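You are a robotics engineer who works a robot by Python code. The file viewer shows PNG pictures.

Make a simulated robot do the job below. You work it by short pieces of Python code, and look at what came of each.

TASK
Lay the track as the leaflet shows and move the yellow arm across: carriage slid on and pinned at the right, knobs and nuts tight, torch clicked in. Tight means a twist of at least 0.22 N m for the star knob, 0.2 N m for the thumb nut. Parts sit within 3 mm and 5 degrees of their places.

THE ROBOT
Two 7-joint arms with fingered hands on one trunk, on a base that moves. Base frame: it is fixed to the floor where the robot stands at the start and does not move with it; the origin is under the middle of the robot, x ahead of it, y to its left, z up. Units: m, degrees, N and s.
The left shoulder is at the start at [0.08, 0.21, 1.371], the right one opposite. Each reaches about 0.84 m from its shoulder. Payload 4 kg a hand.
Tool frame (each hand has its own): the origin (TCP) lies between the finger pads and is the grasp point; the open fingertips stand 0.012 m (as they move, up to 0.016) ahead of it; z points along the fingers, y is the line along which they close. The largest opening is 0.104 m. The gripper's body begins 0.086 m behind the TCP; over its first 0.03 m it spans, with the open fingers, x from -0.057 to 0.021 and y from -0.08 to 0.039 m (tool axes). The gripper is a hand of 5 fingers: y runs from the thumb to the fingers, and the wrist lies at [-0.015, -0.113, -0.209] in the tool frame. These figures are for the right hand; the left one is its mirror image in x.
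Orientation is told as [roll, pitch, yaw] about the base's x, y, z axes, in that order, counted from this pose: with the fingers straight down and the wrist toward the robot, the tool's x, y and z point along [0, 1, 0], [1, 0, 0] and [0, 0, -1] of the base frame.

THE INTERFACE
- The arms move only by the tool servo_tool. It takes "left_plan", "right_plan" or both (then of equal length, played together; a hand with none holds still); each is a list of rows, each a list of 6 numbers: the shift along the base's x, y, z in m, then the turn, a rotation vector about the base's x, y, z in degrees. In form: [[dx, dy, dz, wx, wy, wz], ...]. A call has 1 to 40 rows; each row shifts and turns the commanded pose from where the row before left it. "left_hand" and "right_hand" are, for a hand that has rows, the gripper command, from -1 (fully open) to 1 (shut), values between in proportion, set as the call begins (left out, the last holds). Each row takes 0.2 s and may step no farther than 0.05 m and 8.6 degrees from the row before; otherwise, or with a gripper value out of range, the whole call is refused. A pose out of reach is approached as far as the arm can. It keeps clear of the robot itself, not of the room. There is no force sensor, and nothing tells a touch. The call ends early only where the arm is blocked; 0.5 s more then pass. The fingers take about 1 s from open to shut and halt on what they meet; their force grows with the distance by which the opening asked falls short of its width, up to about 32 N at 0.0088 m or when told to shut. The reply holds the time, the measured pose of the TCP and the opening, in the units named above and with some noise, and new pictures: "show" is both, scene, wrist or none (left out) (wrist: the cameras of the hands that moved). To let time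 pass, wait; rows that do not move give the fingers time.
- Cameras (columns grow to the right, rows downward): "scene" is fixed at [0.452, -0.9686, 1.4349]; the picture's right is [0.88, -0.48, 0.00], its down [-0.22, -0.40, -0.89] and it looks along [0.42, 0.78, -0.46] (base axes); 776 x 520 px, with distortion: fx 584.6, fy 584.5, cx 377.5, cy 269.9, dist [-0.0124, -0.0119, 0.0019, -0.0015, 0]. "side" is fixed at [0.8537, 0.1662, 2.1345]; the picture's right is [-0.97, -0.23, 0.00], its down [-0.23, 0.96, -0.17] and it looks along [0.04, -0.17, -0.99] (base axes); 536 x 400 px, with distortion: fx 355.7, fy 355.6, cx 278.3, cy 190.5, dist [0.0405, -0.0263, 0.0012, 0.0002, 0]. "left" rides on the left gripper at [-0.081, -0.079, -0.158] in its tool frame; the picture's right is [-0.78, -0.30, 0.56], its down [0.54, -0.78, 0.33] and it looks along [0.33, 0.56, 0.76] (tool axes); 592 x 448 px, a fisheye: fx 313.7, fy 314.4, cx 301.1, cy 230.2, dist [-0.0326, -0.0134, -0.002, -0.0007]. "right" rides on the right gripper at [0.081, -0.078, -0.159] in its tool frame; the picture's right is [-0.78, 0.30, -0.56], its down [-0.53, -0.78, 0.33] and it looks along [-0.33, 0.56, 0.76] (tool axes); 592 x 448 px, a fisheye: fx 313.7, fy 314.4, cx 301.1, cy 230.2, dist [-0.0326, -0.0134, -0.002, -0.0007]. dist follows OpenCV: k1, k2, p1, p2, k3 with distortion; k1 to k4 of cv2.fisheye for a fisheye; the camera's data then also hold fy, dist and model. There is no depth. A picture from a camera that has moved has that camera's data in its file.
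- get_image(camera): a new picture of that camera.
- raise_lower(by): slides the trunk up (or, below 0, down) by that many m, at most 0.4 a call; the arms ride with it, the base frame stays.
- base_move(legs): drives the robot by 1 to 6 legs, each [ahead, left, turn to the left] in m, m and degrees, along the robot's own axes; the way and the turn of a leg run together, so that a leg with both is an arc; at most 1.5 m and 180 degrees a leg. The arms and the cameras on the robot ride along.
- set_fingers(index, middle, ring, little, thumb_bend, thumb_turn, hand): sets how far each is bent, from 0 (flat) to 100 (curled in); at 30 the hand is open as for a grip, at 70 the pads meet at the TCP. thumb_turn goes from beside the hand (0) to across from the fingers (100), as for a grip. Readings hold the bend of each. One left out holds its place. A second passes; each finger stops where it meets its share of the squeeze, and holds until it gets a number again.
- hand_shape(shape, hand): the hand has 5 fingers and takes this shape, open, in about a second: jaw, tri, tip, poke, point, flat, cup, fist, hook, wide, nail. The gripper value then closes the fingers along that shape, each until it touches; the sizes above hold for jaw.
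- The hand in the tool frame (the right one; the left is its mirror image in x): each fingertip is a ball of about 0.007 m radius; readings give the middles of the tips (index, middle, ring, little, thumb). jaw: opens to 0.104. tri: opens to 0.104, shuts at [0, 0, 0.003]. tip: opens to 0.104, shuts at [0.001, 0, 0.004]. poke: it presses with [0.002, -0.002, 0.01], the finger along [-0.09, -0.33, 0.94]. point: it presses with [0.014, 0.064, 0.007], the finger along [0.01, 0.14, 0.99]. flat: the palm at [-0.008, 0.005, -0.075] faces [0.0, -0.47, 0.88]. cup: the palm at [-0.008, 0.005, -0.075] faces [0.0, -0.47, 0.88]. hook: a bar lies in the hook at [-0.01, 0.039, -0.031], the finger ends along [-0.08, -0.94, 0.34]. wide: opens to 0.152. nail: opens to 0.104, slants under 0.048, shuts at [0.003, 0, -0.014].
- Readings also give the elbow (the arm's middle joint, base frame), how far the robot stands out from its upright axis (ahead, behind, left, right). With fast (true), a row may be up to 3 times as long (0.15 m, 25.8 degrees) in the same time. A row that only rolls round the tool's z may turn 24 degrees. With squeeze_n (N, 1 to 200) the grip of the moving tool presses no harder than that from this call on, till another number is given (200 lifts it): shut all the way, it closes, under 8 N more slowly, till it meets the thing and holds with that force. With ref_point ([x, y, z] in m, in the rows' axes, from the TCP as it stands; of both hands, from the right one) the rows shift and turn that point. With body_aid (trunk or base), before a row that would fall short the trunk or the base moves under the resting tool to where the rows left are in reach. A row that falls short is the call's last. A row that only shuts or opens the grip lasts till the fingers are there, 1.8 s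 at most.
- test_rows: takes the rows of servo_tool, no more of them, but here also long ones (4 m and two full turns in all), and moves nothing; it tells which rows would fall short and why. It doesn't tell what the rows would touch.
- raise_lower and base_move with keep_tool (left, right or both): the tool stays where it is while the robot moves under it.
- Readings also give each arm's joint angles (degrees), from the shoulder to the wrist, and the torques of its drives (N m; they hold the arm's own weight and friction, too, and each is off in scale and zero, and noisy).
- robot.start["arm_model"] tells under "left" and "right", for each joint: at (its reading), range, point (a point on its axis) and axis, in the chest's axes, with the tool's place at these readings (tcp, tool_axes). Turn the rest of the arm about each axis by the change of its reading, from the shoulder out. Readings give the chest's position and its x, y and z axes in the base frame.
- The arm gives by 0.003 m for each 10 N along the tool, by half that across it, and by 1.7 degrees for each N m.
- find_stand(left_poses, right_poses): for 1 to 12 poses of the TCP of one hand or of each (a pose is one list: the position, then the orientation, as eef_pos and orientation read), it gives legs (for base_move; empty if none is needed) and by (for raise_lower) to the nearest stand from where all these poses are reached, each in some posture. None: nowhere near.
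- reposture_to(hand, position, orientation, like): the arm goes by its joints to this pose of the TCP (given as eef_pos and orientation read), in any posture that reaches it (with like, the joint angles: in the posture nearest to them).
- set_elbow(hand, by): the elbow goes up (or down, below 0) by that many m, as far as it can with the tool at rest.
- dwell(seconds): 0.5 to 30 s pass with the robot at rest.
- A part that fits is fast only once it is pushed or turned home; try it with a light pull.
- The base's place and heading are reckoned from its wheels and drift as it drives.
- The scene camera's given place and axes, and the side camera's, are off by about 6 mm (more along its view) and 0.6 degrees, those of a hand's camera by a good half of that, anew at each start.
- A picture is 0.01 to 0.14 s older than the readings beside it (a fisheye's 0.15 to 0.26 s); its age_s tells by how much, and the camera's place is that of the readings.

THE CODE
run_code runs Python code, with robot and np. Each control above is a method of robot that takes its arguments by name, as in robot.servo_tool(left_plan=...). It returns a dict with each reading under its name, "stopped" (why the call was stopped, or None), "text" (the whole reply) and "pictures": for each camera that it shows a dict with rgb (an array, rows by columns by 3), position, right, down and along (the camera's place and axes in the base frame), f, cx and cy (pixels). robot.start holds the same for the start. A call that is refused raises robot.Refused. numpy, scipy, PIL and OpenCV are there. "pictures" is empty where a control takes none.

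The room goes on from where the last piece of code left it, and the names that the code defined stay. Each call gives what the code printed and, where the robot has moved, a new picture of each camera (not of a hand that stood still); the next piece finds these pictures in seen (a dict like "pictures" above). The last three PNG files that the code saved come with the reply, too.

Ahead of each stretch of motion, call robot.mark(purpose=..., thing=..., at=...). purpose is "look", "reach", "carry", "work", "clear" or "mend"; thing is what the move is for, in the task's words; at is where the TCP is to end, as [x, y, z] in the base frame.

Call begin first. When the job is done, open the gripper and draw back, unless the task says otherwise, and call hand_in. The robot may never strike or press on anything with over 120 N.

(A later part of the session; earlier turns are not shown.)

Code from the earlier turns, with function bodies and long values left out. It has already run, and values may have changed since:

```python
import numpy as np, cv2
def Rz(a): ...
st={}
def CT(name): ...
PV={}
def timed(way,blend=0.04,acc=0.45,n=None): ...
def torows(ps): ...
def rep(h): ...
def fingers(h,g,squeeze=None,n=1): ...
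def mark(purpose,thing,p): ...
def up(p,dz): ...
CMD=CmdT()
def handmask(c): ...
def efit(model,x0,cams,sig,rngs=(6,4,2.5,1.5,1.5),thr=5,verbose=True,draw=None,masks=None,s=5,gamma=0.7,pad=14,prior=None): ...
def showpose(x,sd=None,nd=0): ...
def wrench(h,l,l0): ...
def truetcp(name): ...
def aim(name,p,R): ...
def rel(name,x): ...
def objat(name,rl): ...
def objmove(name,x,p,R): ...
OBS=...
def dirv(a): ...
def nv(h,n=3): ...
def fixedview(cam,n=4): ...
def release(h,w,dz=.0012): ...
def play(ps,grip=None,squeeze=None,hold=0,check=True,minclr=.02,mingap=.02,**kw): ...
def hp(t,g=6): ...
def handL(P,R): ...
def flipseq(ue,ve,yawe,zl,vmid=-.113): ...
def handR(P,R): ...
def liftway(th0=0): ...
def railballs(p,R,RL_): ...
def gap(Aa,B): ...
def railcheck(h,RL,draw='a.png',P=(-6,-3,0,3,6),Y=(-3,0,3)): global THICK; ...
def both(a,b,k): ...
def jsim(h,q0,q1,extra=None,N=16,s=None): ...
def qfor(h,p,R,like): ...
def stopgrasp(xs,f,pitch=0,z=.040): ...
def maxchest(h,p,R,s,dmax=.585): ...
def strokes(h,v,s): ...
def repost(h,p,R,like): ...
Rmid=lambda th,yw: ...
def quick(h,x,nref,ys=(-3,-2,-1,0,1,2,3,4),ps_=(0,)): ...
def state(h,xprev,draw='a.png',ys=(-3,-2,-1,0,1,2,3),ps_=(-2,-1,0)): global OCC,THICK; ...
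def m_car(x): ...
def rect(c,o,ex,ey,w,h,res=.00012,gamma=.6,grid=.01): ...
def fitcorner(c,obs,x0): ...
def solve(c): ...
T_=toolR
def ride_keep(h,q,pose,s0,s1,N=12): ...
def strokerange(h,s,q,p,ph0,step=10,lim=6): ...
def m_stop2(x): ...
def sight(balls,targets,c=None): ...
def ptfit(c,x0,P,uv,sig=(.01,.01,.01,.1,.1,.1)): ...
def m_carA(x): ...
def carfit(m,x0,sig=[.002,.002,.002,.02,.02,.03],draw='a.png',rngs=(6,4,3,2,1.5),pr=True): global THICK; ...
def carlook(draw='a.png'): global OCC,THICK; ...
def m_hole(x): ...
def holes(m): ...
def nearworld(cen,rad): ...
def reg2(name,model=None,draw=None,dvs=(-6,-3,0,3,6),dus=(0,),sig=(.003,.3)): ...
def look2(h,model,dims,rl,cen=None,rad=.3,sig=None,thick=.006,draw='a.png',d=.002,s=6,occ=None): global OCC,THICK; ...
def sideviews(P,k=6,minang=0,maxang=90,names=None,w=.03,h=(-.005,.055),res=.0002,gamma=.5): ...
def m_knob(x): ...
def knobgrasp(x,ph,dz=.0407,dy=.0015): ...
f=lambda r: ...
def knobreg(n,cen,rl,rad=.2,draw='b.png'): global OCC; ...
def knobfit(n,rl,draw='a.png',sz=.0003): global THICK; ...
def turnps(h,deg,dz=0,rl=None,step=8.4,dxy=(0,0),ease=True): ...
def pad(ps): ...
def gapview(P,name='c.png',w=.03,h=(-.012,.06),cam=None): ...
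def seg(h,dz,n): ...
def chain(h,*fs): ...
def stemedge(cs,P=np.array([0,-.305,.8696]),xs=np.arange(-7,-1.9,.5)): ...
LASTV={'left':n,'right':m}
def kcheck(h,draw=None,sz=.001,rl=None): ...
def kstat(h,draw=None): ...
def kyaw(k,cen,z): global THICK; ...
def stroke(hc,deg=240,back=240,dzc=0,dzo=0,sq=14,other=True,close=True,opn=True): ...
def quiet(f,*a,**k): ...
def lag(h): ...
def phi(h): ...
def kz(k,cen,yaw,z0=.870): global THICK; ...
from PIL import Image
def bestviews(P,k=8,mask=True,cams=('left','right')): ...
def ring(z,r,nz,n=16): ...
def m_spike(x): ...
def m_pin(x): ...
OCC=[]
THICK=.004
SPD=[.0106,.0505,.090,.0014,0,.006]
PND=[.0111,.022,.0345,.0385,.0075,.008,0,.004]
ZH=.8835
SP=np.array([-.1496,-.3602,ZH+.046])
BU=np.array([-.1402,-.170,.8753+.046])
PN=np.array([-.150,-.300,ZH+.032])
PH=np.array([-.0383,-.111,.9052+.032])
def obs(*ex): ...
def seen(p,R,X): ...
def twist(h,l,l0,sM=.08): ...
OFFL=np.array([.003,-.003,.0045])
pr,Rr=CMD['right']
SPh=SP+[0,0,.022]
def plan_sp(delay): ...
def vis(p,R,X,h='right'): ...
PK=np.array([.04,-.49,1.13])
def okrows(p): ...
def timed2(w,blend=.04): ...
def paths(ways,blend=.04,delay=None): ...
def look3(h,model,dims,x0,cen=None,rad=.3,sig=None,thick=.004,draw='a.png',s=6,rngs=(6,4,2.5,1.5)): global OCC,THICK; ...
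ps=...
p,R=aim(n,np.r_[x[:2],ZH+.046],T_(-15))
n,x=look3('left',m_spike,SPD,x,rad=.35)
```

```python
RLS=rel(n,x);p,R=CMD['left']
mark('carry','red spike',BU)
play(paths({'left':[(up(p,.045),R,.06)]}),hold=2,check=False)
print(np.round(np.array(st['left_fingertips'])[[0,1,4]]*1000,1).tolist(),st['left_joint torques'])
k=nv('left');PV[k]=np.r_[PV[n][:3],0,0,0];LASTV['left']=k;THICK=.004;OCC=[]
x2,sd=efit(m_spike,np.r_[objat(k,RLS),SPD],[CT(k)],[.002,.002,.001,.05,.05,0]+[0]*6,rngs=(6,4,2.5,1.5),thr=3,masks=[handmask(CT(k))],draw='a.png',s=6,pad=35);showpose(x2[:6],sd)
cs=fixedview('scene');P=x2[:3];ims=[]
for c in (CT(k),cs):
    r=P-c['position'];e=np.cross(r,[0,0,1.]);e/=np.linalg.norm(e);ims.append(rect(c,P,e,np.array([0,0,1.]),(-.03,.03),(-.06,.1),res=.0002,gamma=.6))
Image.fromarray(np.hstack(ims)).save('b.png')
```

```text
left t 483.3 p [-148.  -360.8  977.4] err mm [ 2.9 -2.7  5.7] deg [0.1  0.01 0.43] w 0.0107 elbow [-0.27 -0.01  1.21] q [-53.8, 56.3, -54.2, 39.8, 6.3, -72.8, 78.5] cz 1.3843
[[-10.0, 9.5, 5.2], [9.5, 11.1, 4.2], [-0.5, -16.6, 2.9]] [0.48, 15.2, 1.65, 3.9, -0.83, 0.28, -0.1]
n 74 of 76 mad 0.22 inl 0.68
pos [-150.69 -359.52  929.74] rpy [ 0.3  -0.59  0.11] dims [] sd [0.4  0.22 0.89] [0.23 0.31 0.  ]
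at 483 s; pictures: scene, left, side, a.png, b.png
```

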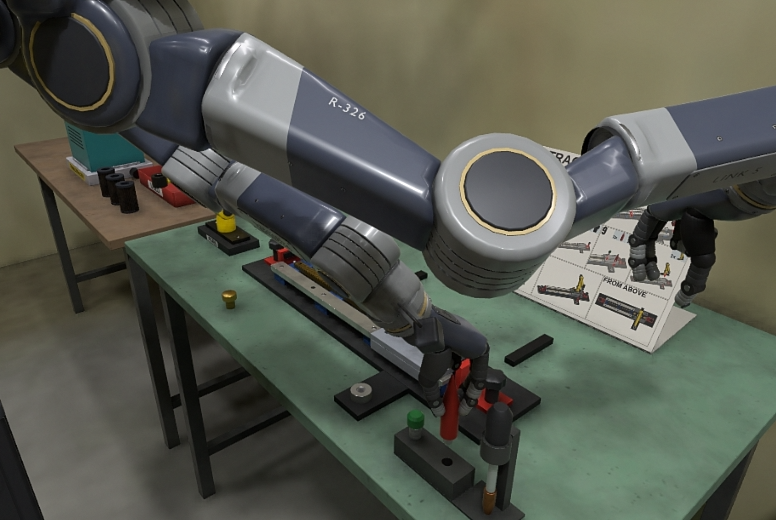

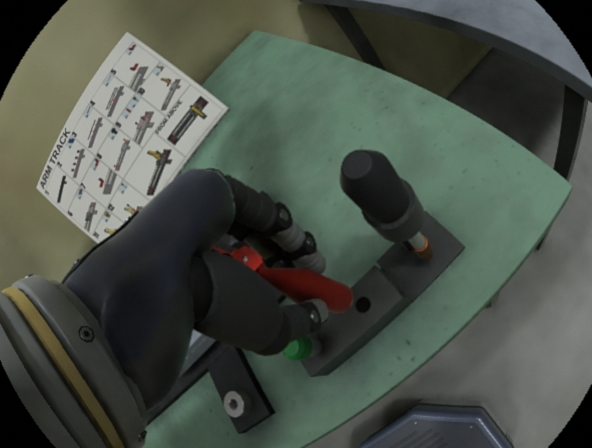

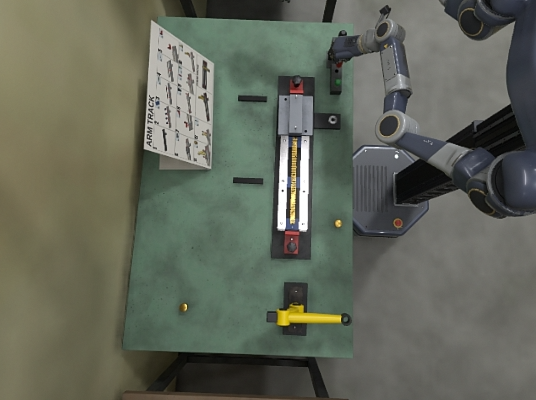

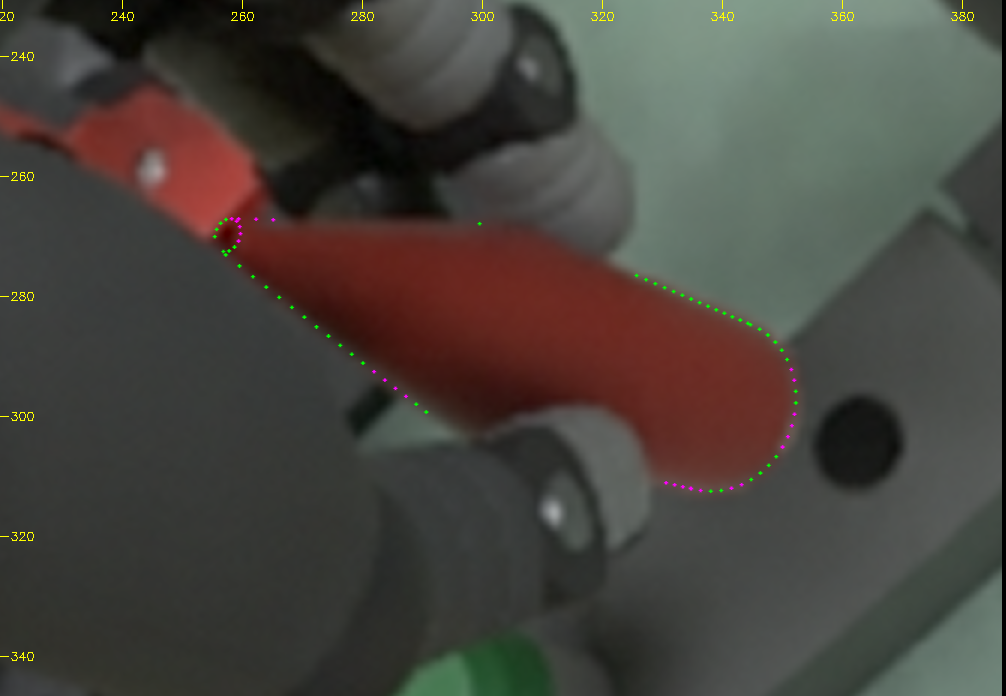

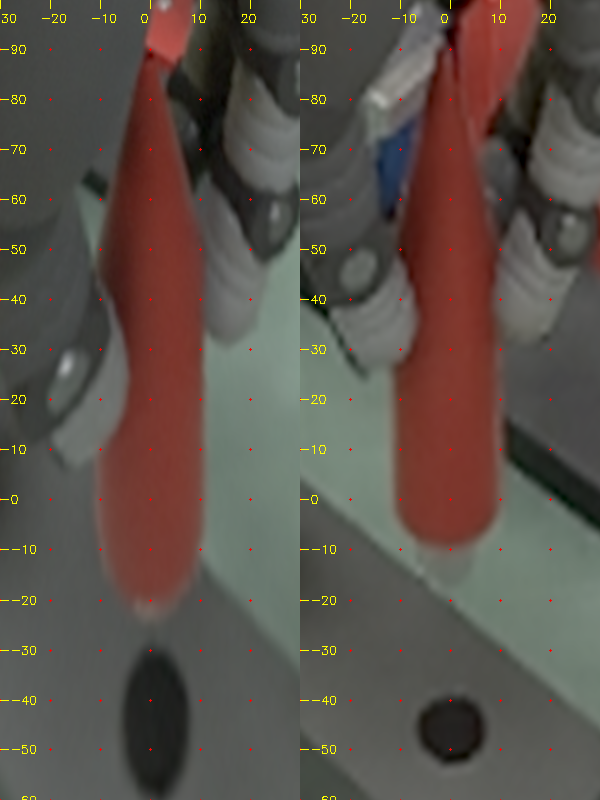

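```python
SPD[4]=0;RLS=rel(k,x2);print((RLS[0]*1000).round(1))
BUs=np.array([-.1402,-.170,.8753])
Ro=Rz(np.radians(-8))
p1,R1_=objmove(k,x2,up(BUs,.021),Ro)
ps=paths({'left':[(np.array([-.140,-.305,.998])-OFFL,T_(-17),.15),(up(p1,.035),R1_,.2),(p1,R1_,.08)]})
play(ps,hold=2,minclr=-1,mingap=.04)
n,x=look2('left',m_spike,SPD,RLS,rad=.22,thick=.004,sig=[.002,.002,.001,.03,.03,0]);LASTV['left']=n
```

```text
[-0.3 -0.8 45.6]
 sim: min clr 0.041 at row 0 elbow [-0.26 -0.    1.2 ] | min margin 34 at 3 [-30.  42. -60.  73.   1. -81.  69.] | max err 0.0001 | end [ -4.  24. -70.  86.  -6. -71.  55.] [-0.31  0.18  1.11]
 rows 9 arm gap 0.077 at 0 (np.int64(2), np.int64(1)) end 0.208
left t 485.6 p [-137.5 -171.4  943.1] err mm [ 2.3 -2.8  4.8] deg [-0.12 -0.12  0.54] w 0.0109 elbow [-0.3   0.18  1.11] q [-5.0, 25.3, -70.3, 86.4, -5.7, -72.5, 56.5] cz 1.3832
n 525 of 614 mad 0.18 inl 0.9
L199 [-138.  -170.   943.9] cmd [-1.8  1.4 -5.6] [ 0.06 -0.09 -0.24] cam [ 1.7 -2.9 -0.6] [ 0.04 -0.22  0.4 ] read [ 0.5 -1.4 -0.8] [-0.06 -0.22  0.31]
n 79 of 79 mad 0.27 inl 0.63
pos [-139.9  -170.59  898.82] rpy [-0.07 -0.24 -8.3 ] dims [] sd [0.4  0.18 0.86] [0.22 0.3  0.  ]
 slip mm [-0.3 -0.2 -0.5] deg [-0.4  0.3  0. ] torq [-0.31, 7.81, 2.46, 5.22, -0.68, 0.53, 0.01]
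at 486 s; pictures: scene, left, side, b.png, a.png
```

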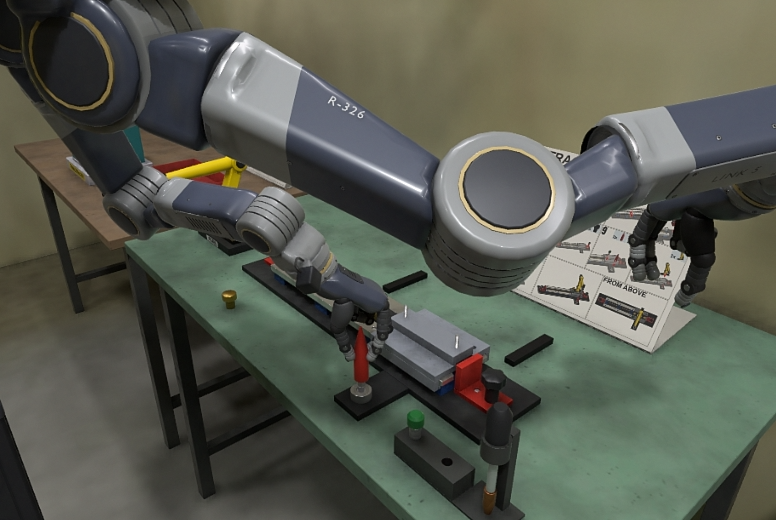

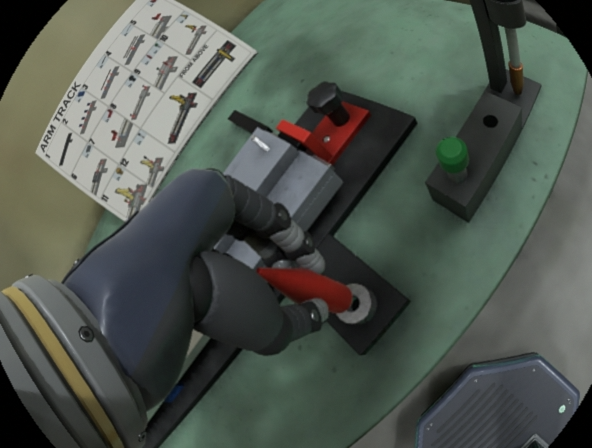

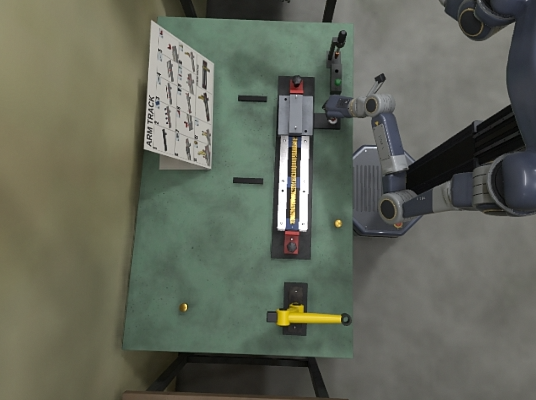

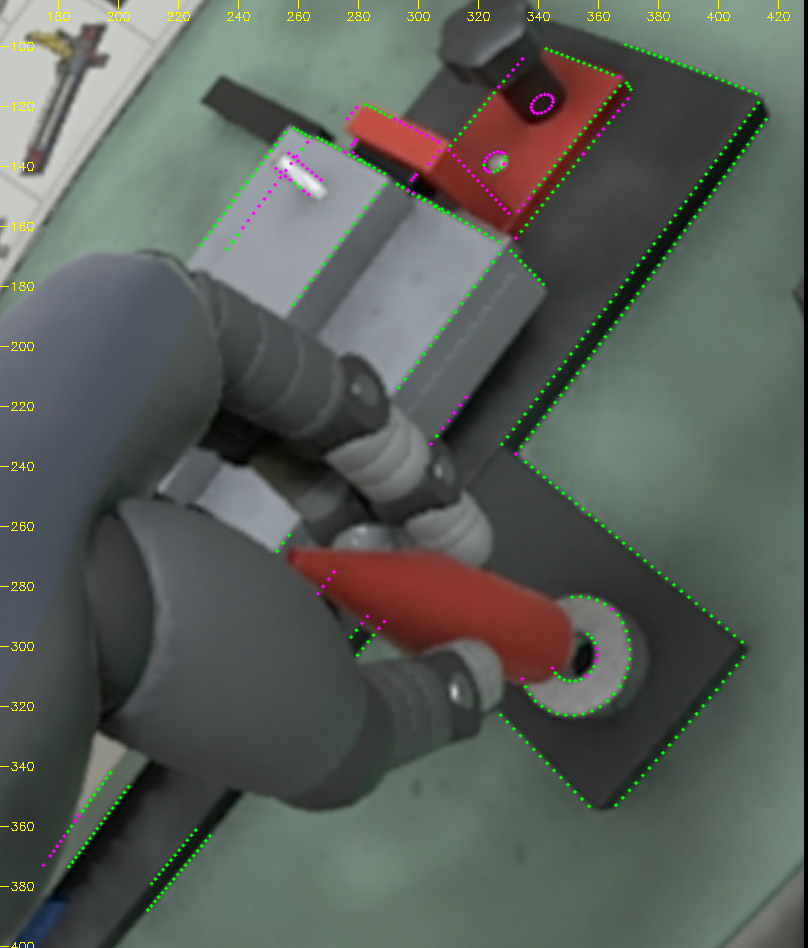

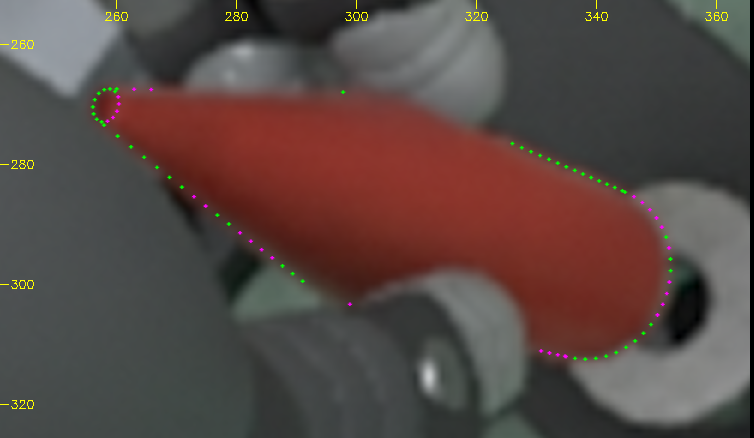

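```python
kr=nv('right',5);OCC=[];reg2(kr,nearworld((0,-.17),.3),draw='b.png',dvs=(-3,0,3),dus=(-3,0,3));LASTV['right']=kr
def views(P,cs,w=.025,h=(-.02,.06),res=.00012,gamma=.6,name='a.png'):
    ims=[]
    for c in cs:
        r=P-c['position'];e=np.cross(r,[0,0,1.]);e/=np.linalg.norm(e);print(' right dir',e.round(2),'el',round(np.degrees(np.arcsin(-r[2]/np.linalg.norm(r)))));ims.append(rect(c,P,e,np.array([0,0,1.]),(-w,w),h,res=res,gamma=gamma))
    Image.fromarray(np.hstack(ims)).save(name)
views(BUs,[CT(n),CT(kr),fixedview('scene',6)])
```

```text
n 1110 of 1185 mad 0.17 inl 0.91
R200 [  37.9 -492.5 1131. ] cmd [ 2.1  2.5 -1. ] [-0.94  0.18  0.45] cam [ 1.5  1.1 -1.6] [-0.11  0.17  0.18] read [ 2.7  1.5 -0.9] [-0.08  0.12  0.15]
 right dir [ 0.39 -0.92  0.  ] el 65
 right dir [ 0.98  0.2  -0.  ] el 48
 right dir [ 0.79 -0.61  0.  ] el 39
at 486 s; pictures: b.png, a.png
```

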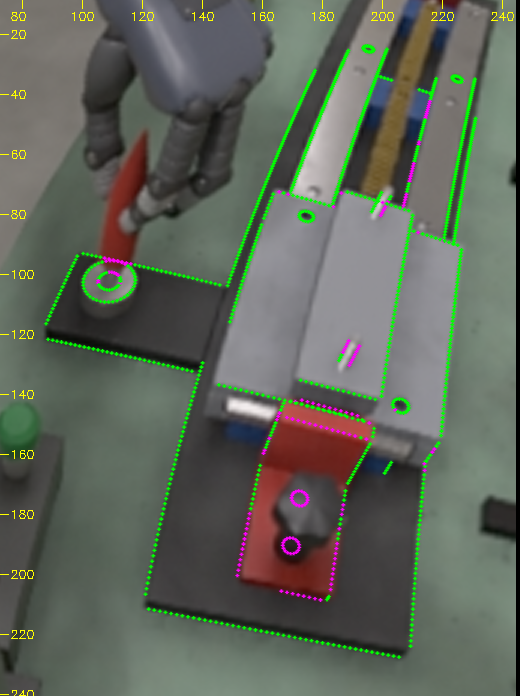

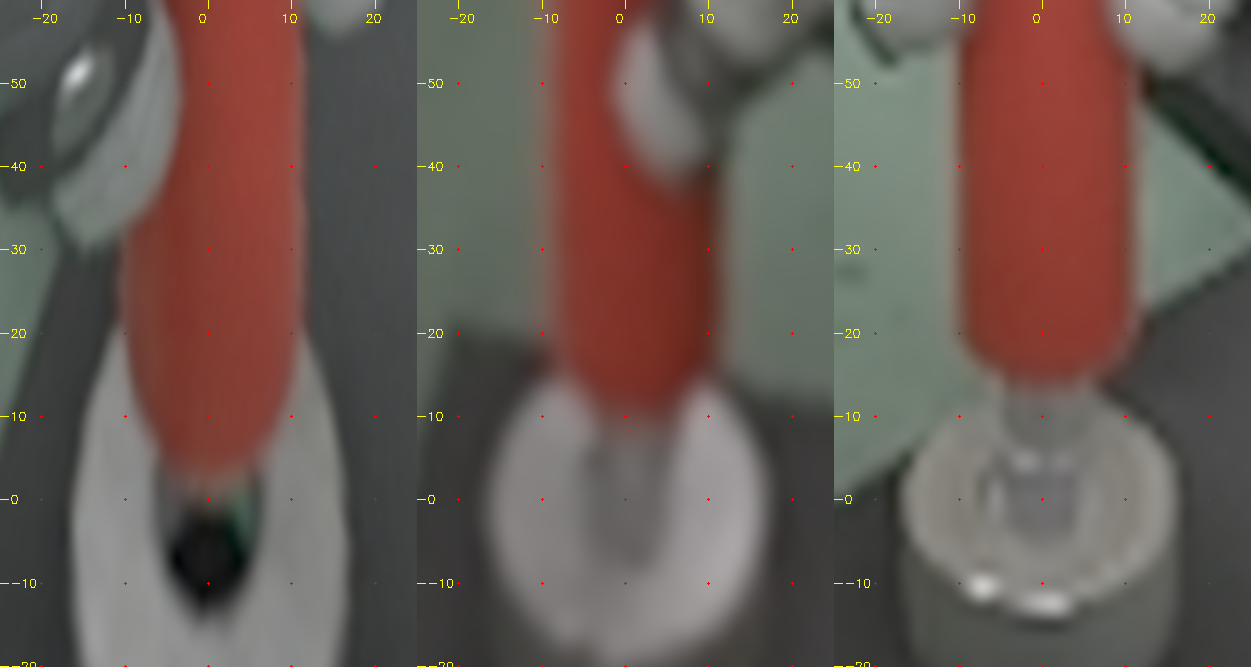

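```python
RLS=rel(n,x);p,R=CMD['left'];d=np.array([-.0008,.0003,0])
play(paths({'left':[(p+d+[0,0,-.006],R,.03),(p+d+[0,0,-.017],R,.025)]},blend=.002),hold=2,check=False)
n,x=look2('left',m_spike,SPD,RLS,rad=.22,thick=.004,sig=[.002,.002,.001,.03,.03,0]);LASTV['left']=n
k2=nv('right',5);PV[k2]=PV[kr].copy()
views(BUs,[CT(n),CT(k2),fixedview('scene',6)])
```

```text
left t 486.9 p [-138.2 -171.9  925.1] err mm [ 2.4 -3.6  3.8] deg [-0.12 -0.12  0.54] w 0.0109 elbow [-0.31  0.18  1.11] q [-5.0, 24.0, -70.7, 83.9, -7.0, -69.7, 57.3] cz 1.3832
n 489 of 568 mad 0.2 inl 0.89
L201 [-139.7 -169.9  925.9] cmd [-1.   1.6 -4.6] [ 0.05 -0.11 -0.23] cam [ 1.7 -1.6  0.5] [-0.06 -0.3   0.38] read [ 1.5 -1.9 -0.8] [-0.07 -0.24  0.32]
n 79 of 79 mad 0.13 inl 0.84
pos [-141.6  -170.22  881.24] rpy [ 0.31 -0.36 -8.31] dims [] sd [0.36 0.17 0.83] [0.19 0.28 0.  ]
 slip mm [ 0.3 -0.2 -0.4] deg [-0.   0.4 -0. ] torq [0.34, 7.66, 1.87, 5.59, -0.64, 0.5, -0.13]
 right dir [ 0.39 -0.92  0.  ] el 63
 right dir [ 0.98  0.2  -0.  ] el 48
 right dir [ 0.79 -0.61  0.  ] el 39
at 487 s; pictures: scene, left, side, b.png, a.png
```

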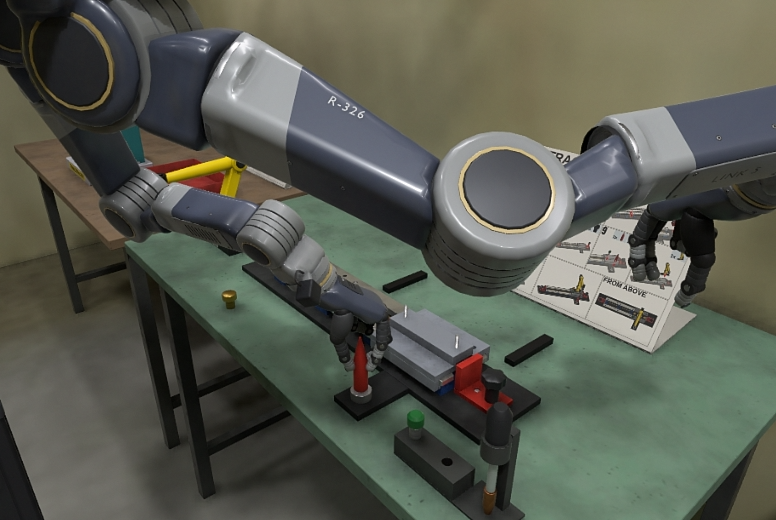

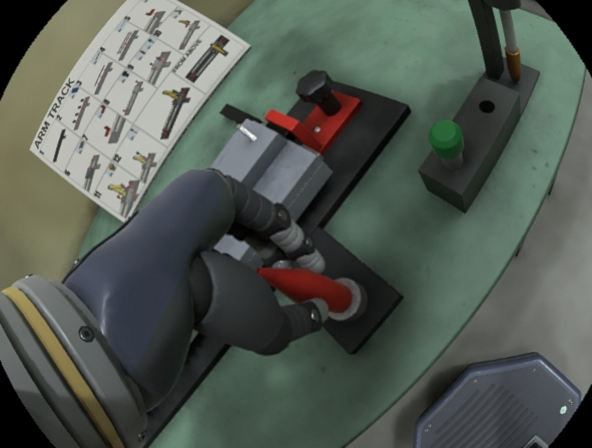

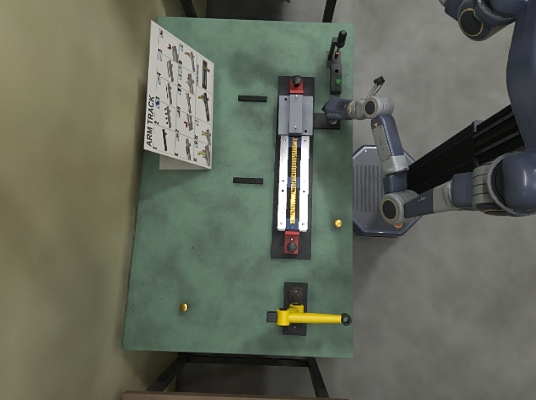

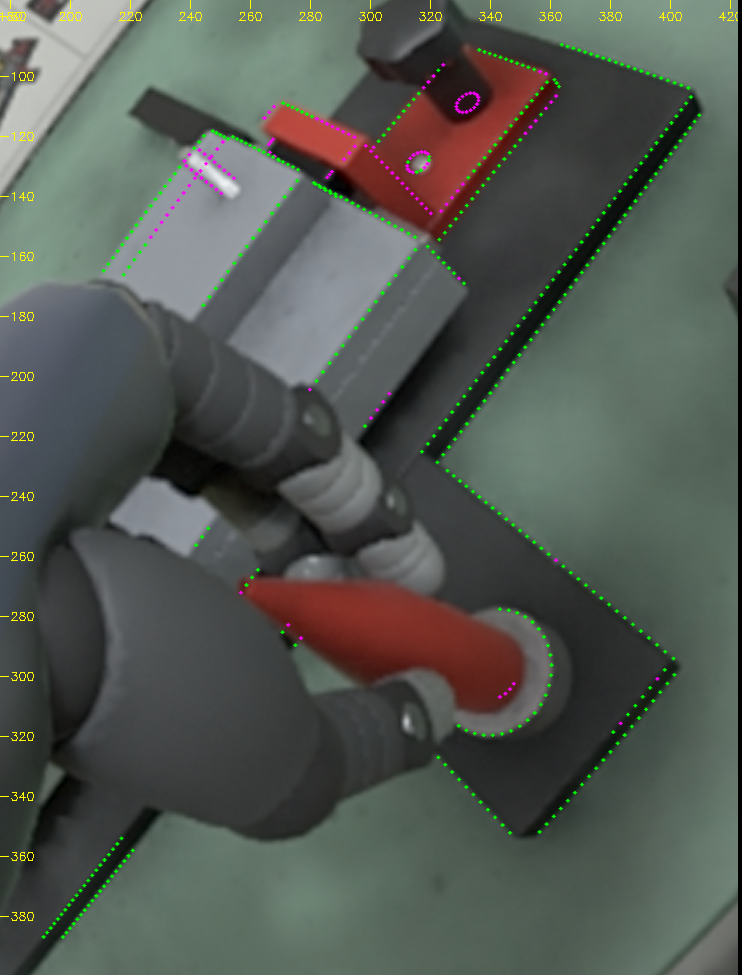

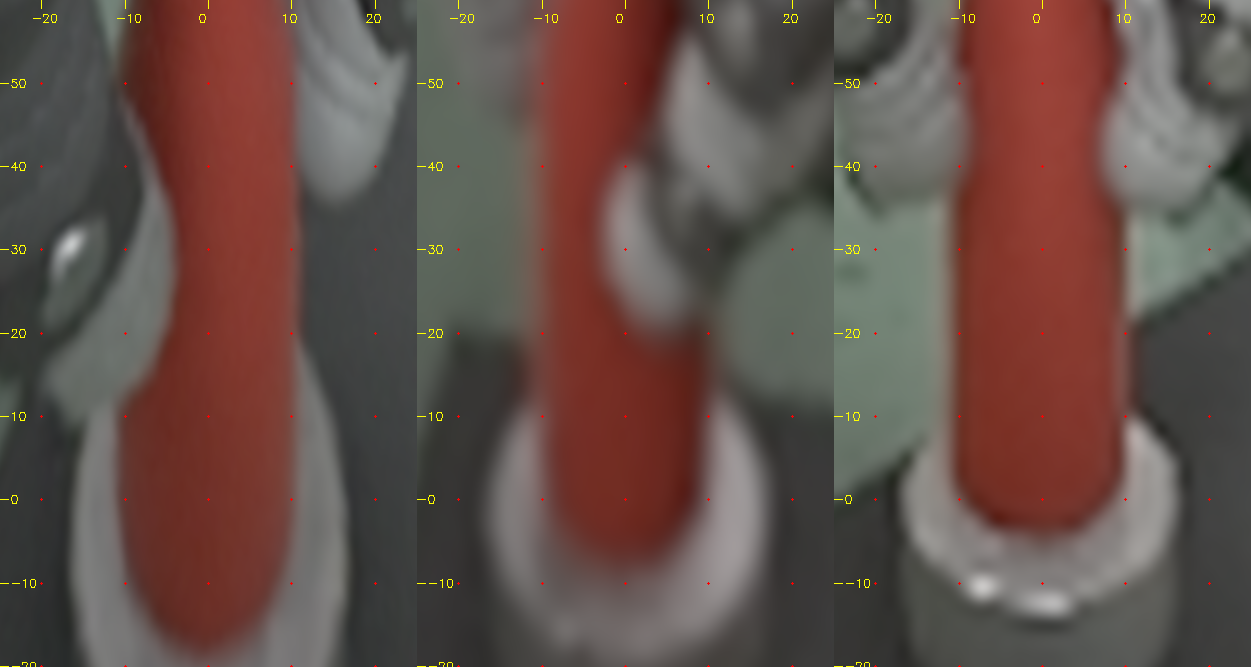

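```python
mark('work','red spike',BU)
p,R=CMD['left'];LA=dict(st);RLS=rel(n,x)
play(paths({'left':[(up(p,-.0065),R,.012)]},blend=.002),hold=2,check=False)
print('F',wrench('left',st,LA)[0].round(1))
n,x=look2('left',m_spike,SPD,RLS,rad=.22,thick=.004,sig=[.002,.002,.001,.03,.03,0]);LASTV['left']=n
k2=nv('right',5);PV[k2]=PV[kr].copy()
views(BUs,[CT(n),CT(k2),fixedview('scene',6)],h=(-.025,.04))
```

```text
left t 488.0 p [-138.8 -171.5  922.6] err mm [ 1.9 -3.2  7.8] deg [-0.25 -0.18  0.64] w 0.0109 elbow [-0.31  0.18  1.11] q [-4.8, 23.7, -70.7, 83.3, -7.4, -68.7, 57.3] cz 1.3843
F [-0.5 -1.7  6.5]
n 494 of 580 mad 0.2 inl 0.89
L203 [-139.7 -169.9  922.5] cmd [-0.9  1.6 -7.8] [ 0.14 -0.03 -0.28] cam [ 3.  -2.6 -0.3] [-0.15 -0.21  0.32] read [ 1.  -1.6  0.1] [-0.12 -0.21  0.37]
n 76 of 76 mad 0.1 inl 0.87
pos [-141.61 -170.16  877.98] rpy [ 0.26 -0.27 -8.26] dims [] sd [0.36 0.17 0.83] [0.19 0.29 0.  ]
 slip mm [ 0.1 -0.1 -0.1] deg [ 0.2 -0.  -0. ] torq [0.9, 5.97, 1.39, 3.19, -0.51, -0.01, -0.21]
 right dir [ 0.38 -0.92  0.  ] el 62
 right dir [ 0.98  0.2  -0.  ] el 48
 right dir [ 0.79 -0.61  0.  ] el 39
at 488 s; pictures: scene, left, side, b.png, a.png
```

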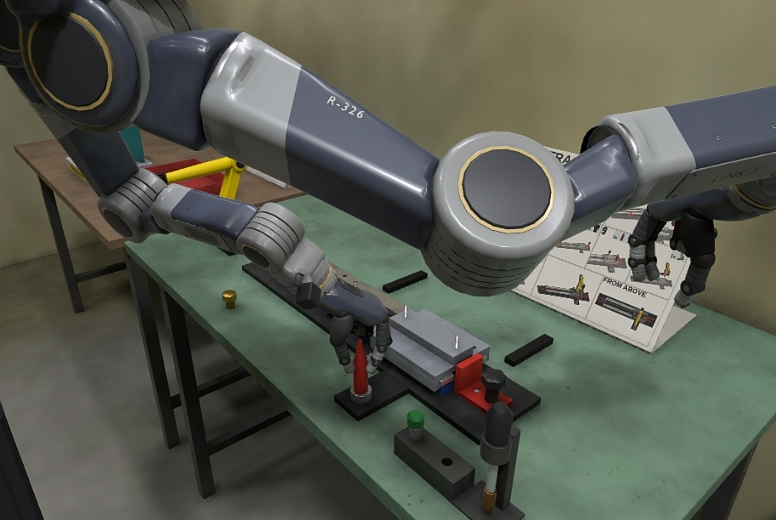

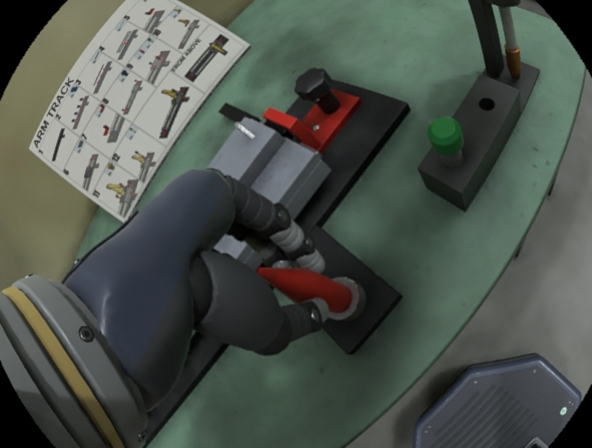

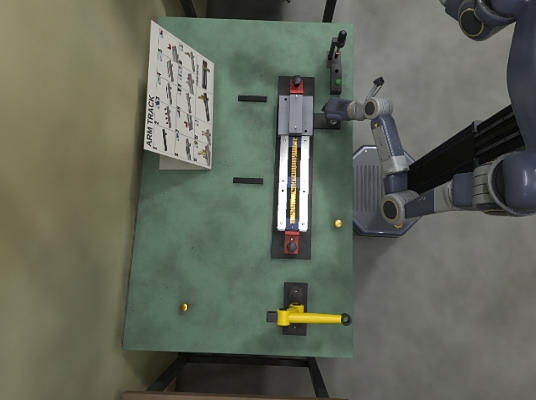

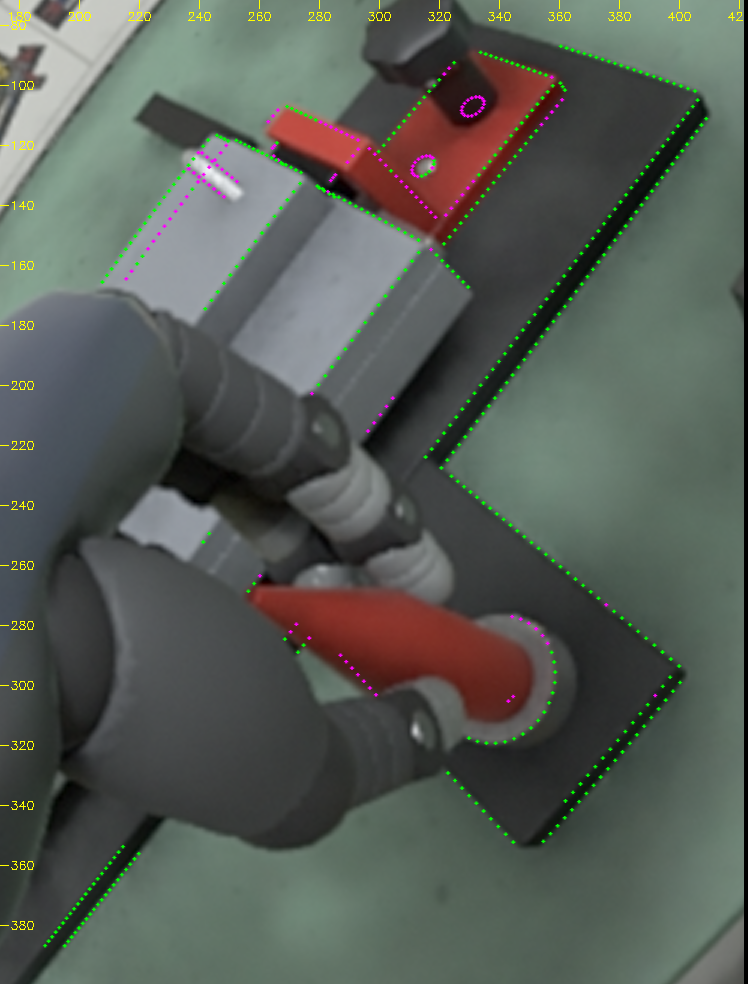

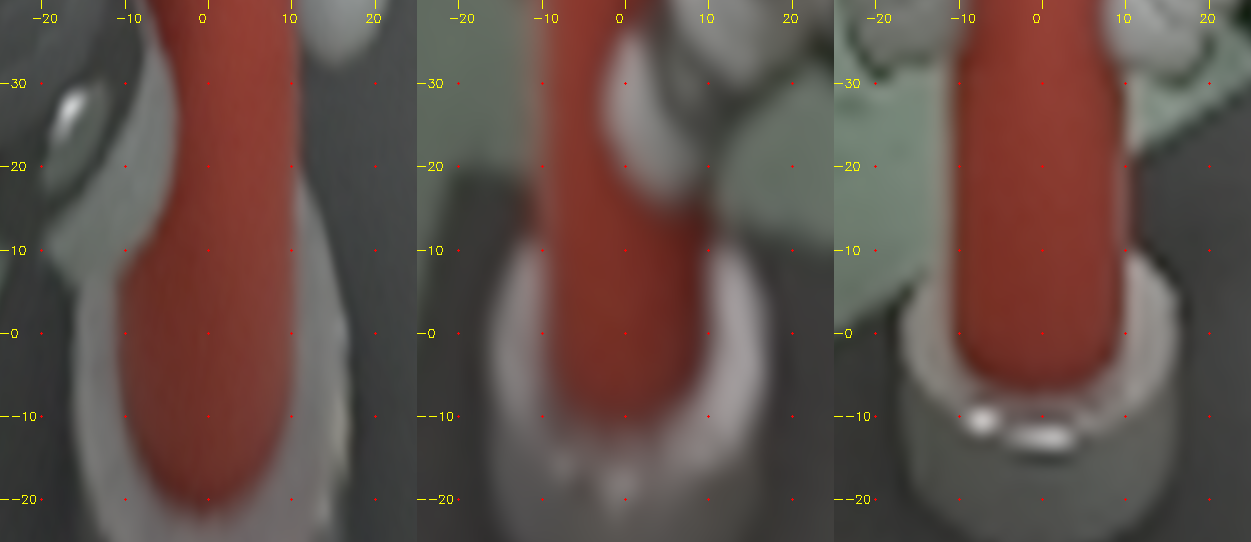

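```python
mark('clear','red spike',up(BU,.05))
release('left',.043,dz=.003)
OBS['spike']=np.array([[-.1402,-.170,z,.0105 if z<.93 else .006] for z in (.885,.905,.925,.945,.96)])
mark('reach','green pin',PN)
p,R=CMD['left'];OFFL=np.array([.001,-.0016,.004])
PNh=up(PN,.020)
ps=paths({'left':[(up(p,.055),R,.12),(up(PN,.062)-OFFL,T_(-18),.18),(PNh-OFFL,T_(-18),.08)]},blend=.03)
play(ps,hold=2,minclr=-1,mingap=.04)
n,x=look3('left',m_pin,PND,np.r_[-.150,-.300,ZH-.001,0,0,0],rad=.3)
```

```text
sim: min clr 0.006 at row 0 elbow [-0.31  0.18  1.11] | min margin 36 at 4 [-28.  39. -62.  73.   0. -79.  69.] | max err 0.0001 | end [-41.  44. -60.  55.   1. -71.  77.] [-0.26  0.05  1.16]
 rows 9 arm gap 0.113 at 5 (np.int64(5), np.int64(1)) end 0.138
left t 491.5 p [-148.4 -301.2  935.2] err mm [ 2.6 -2.8  3.7] deg [ 0.07 -0.44  0.6 ] w 0.0429 elbow [-0.27  0.05  1.16] q [-41.9, 44.4, -58.5, 55.0, 0.2, -72.2, 76.9] cz 1.3844
n 252 of 310 mad 0.13 inl 0.93
L205 [-150.3 -298.2  934.7] cmd [-0.7 -0.2 -3.2] [-0.07  0.31 -0.22] cam [ 3.  -3.1  1.3] [-0.   -0.12  0.36] read [ 1.9 -3.   0.5] [ 0.   -0.13  0.37]
n 119 of 134 mad 0.34 inl 0.65
pos [-150.17 -299.91  883.09] rpy [ 0.06 -0.29  0.  ] dims [] sd [0.4  0.22 0.68] [0.28 0.39 0.  ]
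 tcp [-150.3 -298.2  934.7] rel [-1.7  0.4 51.6]
at 492 s; pictures: scene, left, side, b.png, a.png
```

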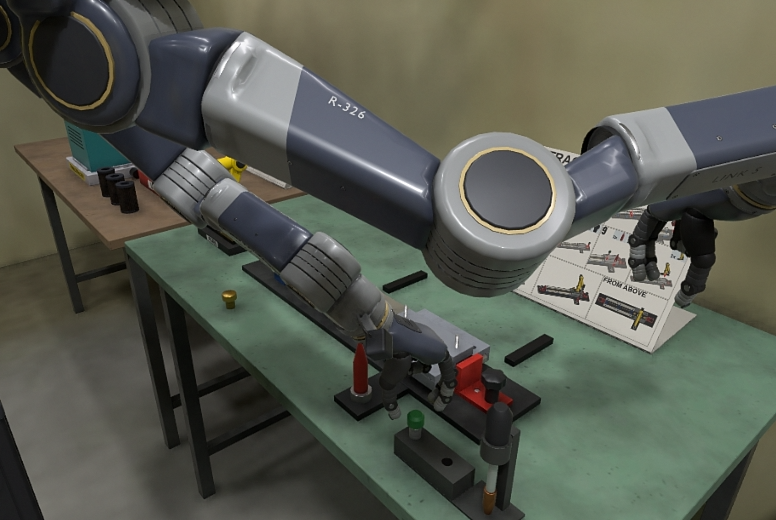

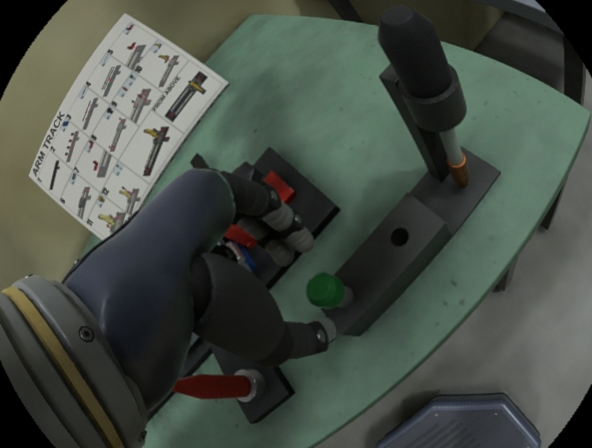

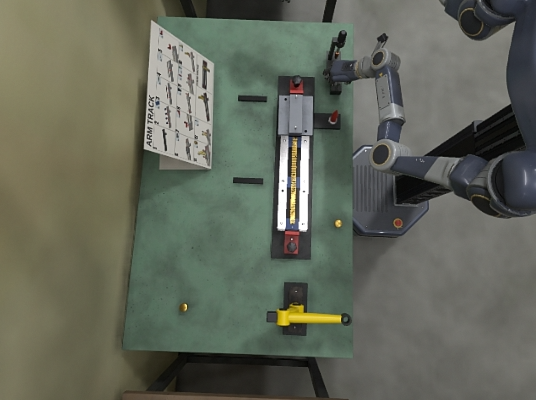

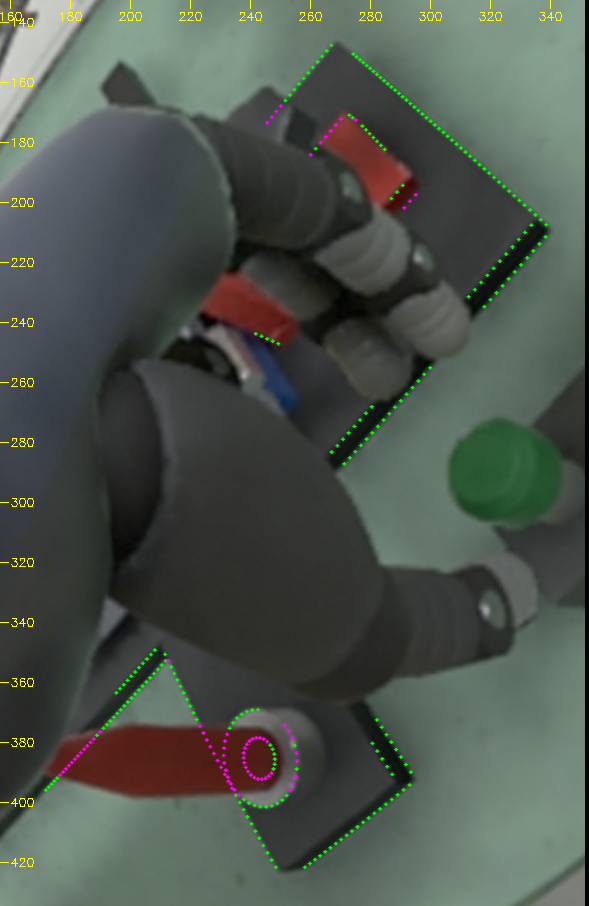

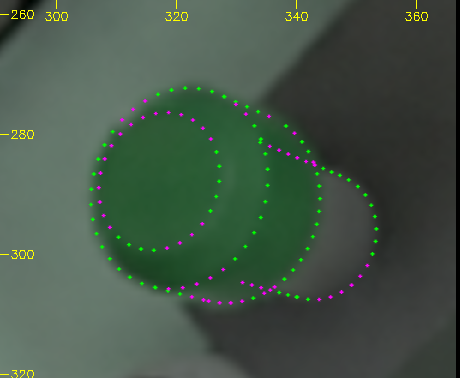

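```python
p,R=aim(n,np.r_[x[:2]+.0008*dirv(-18)[:2],.9152],T_(-18))
play(paths({'left':[(p,R,.05)]}),hold=1,check=False)
fingers('left',1,squeeze=14)
robot.dwell(seconds=.5)
n,x=look3('left',m_pin,PND,np.r_[x[:2],.8825,0,0,0],rad=.3,sig=[.002,.002,.0003,.02,.02,0]);LG0=dict(st)
```

```text
left t 492.5 p [-147.9 -304.3  914.1] err mm [ 2.2 -3.9  2.1] deg [ 0.22 -0.15  0.42] w 0.0429 elbow [-0.27  0.05  1.16] q [-43.5, 44.2, -58.1, 50.5, 0.3, -68.4, 77.6] cz 1.3844
left t 494.0 p [-148.2 -304.1  914.3] err mm [ 1.9 -3.8  2.3] deg [ 0.22 -0.15  0.42] w 0.0162 elbow [-0.27  0.05  1.16] q [-43.4, 44.1, -58.2, 50.6, 0.3, -68.5, 77.6] cz 1.3844
[64.0, 64.0, 96.0, 97.0, 63.0, 100.0] [[-0.009, 0.0139, 0.0038], [0.0088, 0.0152, 0.0044], [0.0247, -0.007, -0.0572], [0.0364, -0.0078, -0.0631], [-0.0006, -0.0164, 0.0032]]
n 233 of 287 mad 0.16 inl 0.9
L206 [-150.3 -301.5  914.7] cmd [ 0.2  1.2 -2.7] [-0.28  0.15 -0.14] cam [ 2.9 -2.2 -1.3] [-0.06  0.05  0.35] read [ 2.  -2.6 -0.4] [-0.05 -0.    0.28]
n 69 of 78 mad 0.17 inl 0.78
pos [-148.13 -299.9   882.51] rpy [1.53 1.73 0.  ] dims [] sd [0.25 0.2  0.29] [0.35 0.38 0.  ]
 tcp [-150.3 -301.5  914.7] rel [ 2.1  1.6 32.1]
at 494 s; pictures: scene, left, side, b.png, a.png
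```

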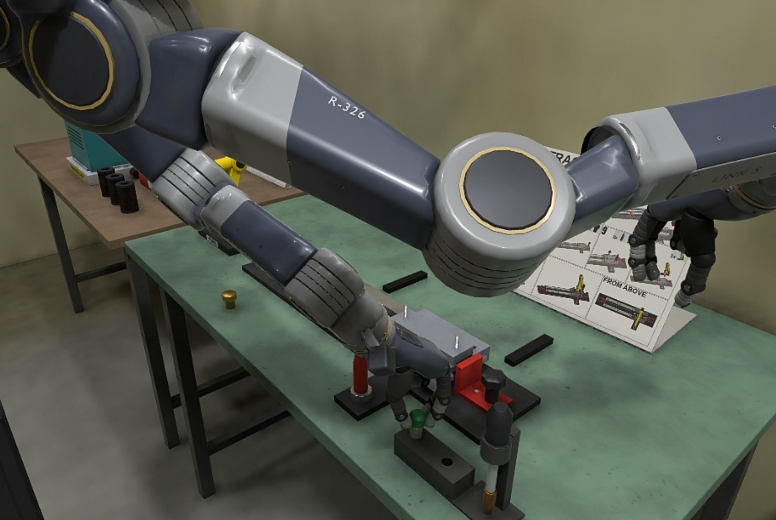

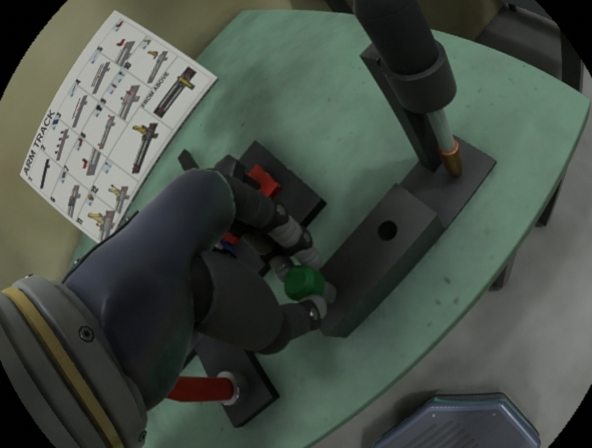

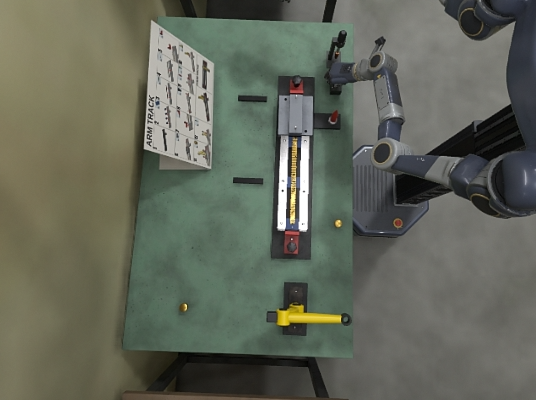

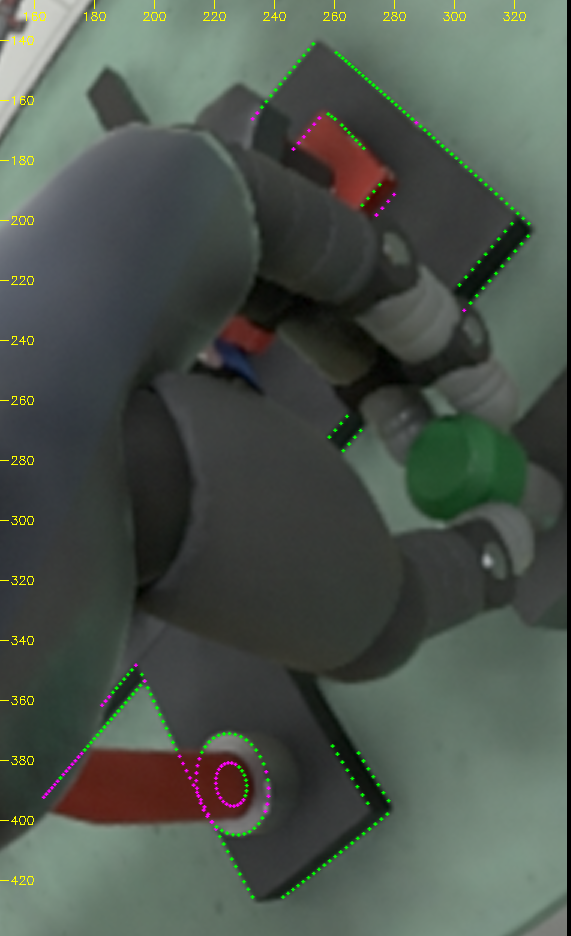

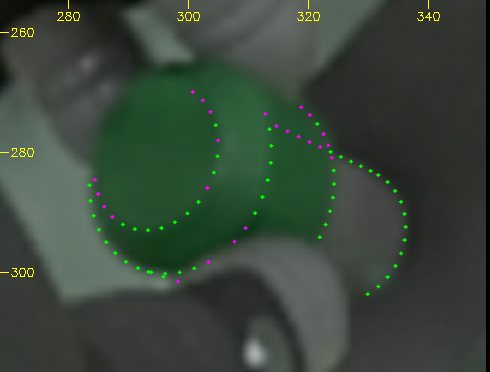

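```python
RLP=rel(n,x);p,R=CMD['left']
mark('carry','green pin',PH)
play(paths({'left':[(up(p,.045),R,.06)]}),hold=2,check=False)
print(np.round(np.array(st['left_fingertips'])[[0,1,4]]*1000,1).tolist(),st['left_joint torques'])
n,x=look2('left',m_pin,PND,RLP,rad=.3,thick=.004,sig=[.002,.002,.0005,.04,.04,0]);LASTV['left']=n
k2=nv('right',5);PV[k2]=PV[kr].copy()
views(x[:3],[CT(n),CT(k2),fixedview('scene',6)],h=(-.06,.045),res=.00013,name='b.png')
```

```text
left t 496.0 p [-148.  -303.4  960.5] err mm [ 2.1 -3.   3.5] deg [ 0.22 -0.15  0.42] w 0.0156 elbow [-0.26  0.05  1.17] q [-40.8, 46.2, -58.5, 58.3, 2.5, -75.8, 74.8] cz 1.3842
[[-9.1, 13.5, 4.2], [9.1, 15.0, 4.4], [-0.2, -14.6, 2.8]] [-0.22, 13.6, 2.42, 4.05, -0.8, 0.28, -0.04]
n 273 of 332 mad 0.15 inl 0.91
L207 [-149.6 -301.6  959.8] cmd [-0.5  1.2 -2.8] [-0.27  0.09 -0.2 ] cam [ 1.7 -3.4  0.6] [-0.06  0.07  0.31] read [ 1.6 -1.8  0.7] [-0.04 -0.06  0.21]
n 53 of 72 mad 0.17 inl 0.77
pos [-148.26 -300.18  927.7 ] rpy [0.97 2.25 0.07] dims [] sd [0.31 0.27 0.48] [0.48 0.43 0.  ]
 slip mm [-0.4 -0.6 -0. ] deg [ 0.3 -0.7 -0. ] torq [-0.22, 13.6, 2.42, 4.05, -0.8, 0.28, -0.04]
 right dir [ 0.48 -0.88  0.  ] el 59
 right dir [ 0.94  0.33 -0.  ] el 55
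 right dir [ 0.71 -0.7   0.  ] el 41
at 496 s; pictures: scene, left, side, a.png, b.png
```

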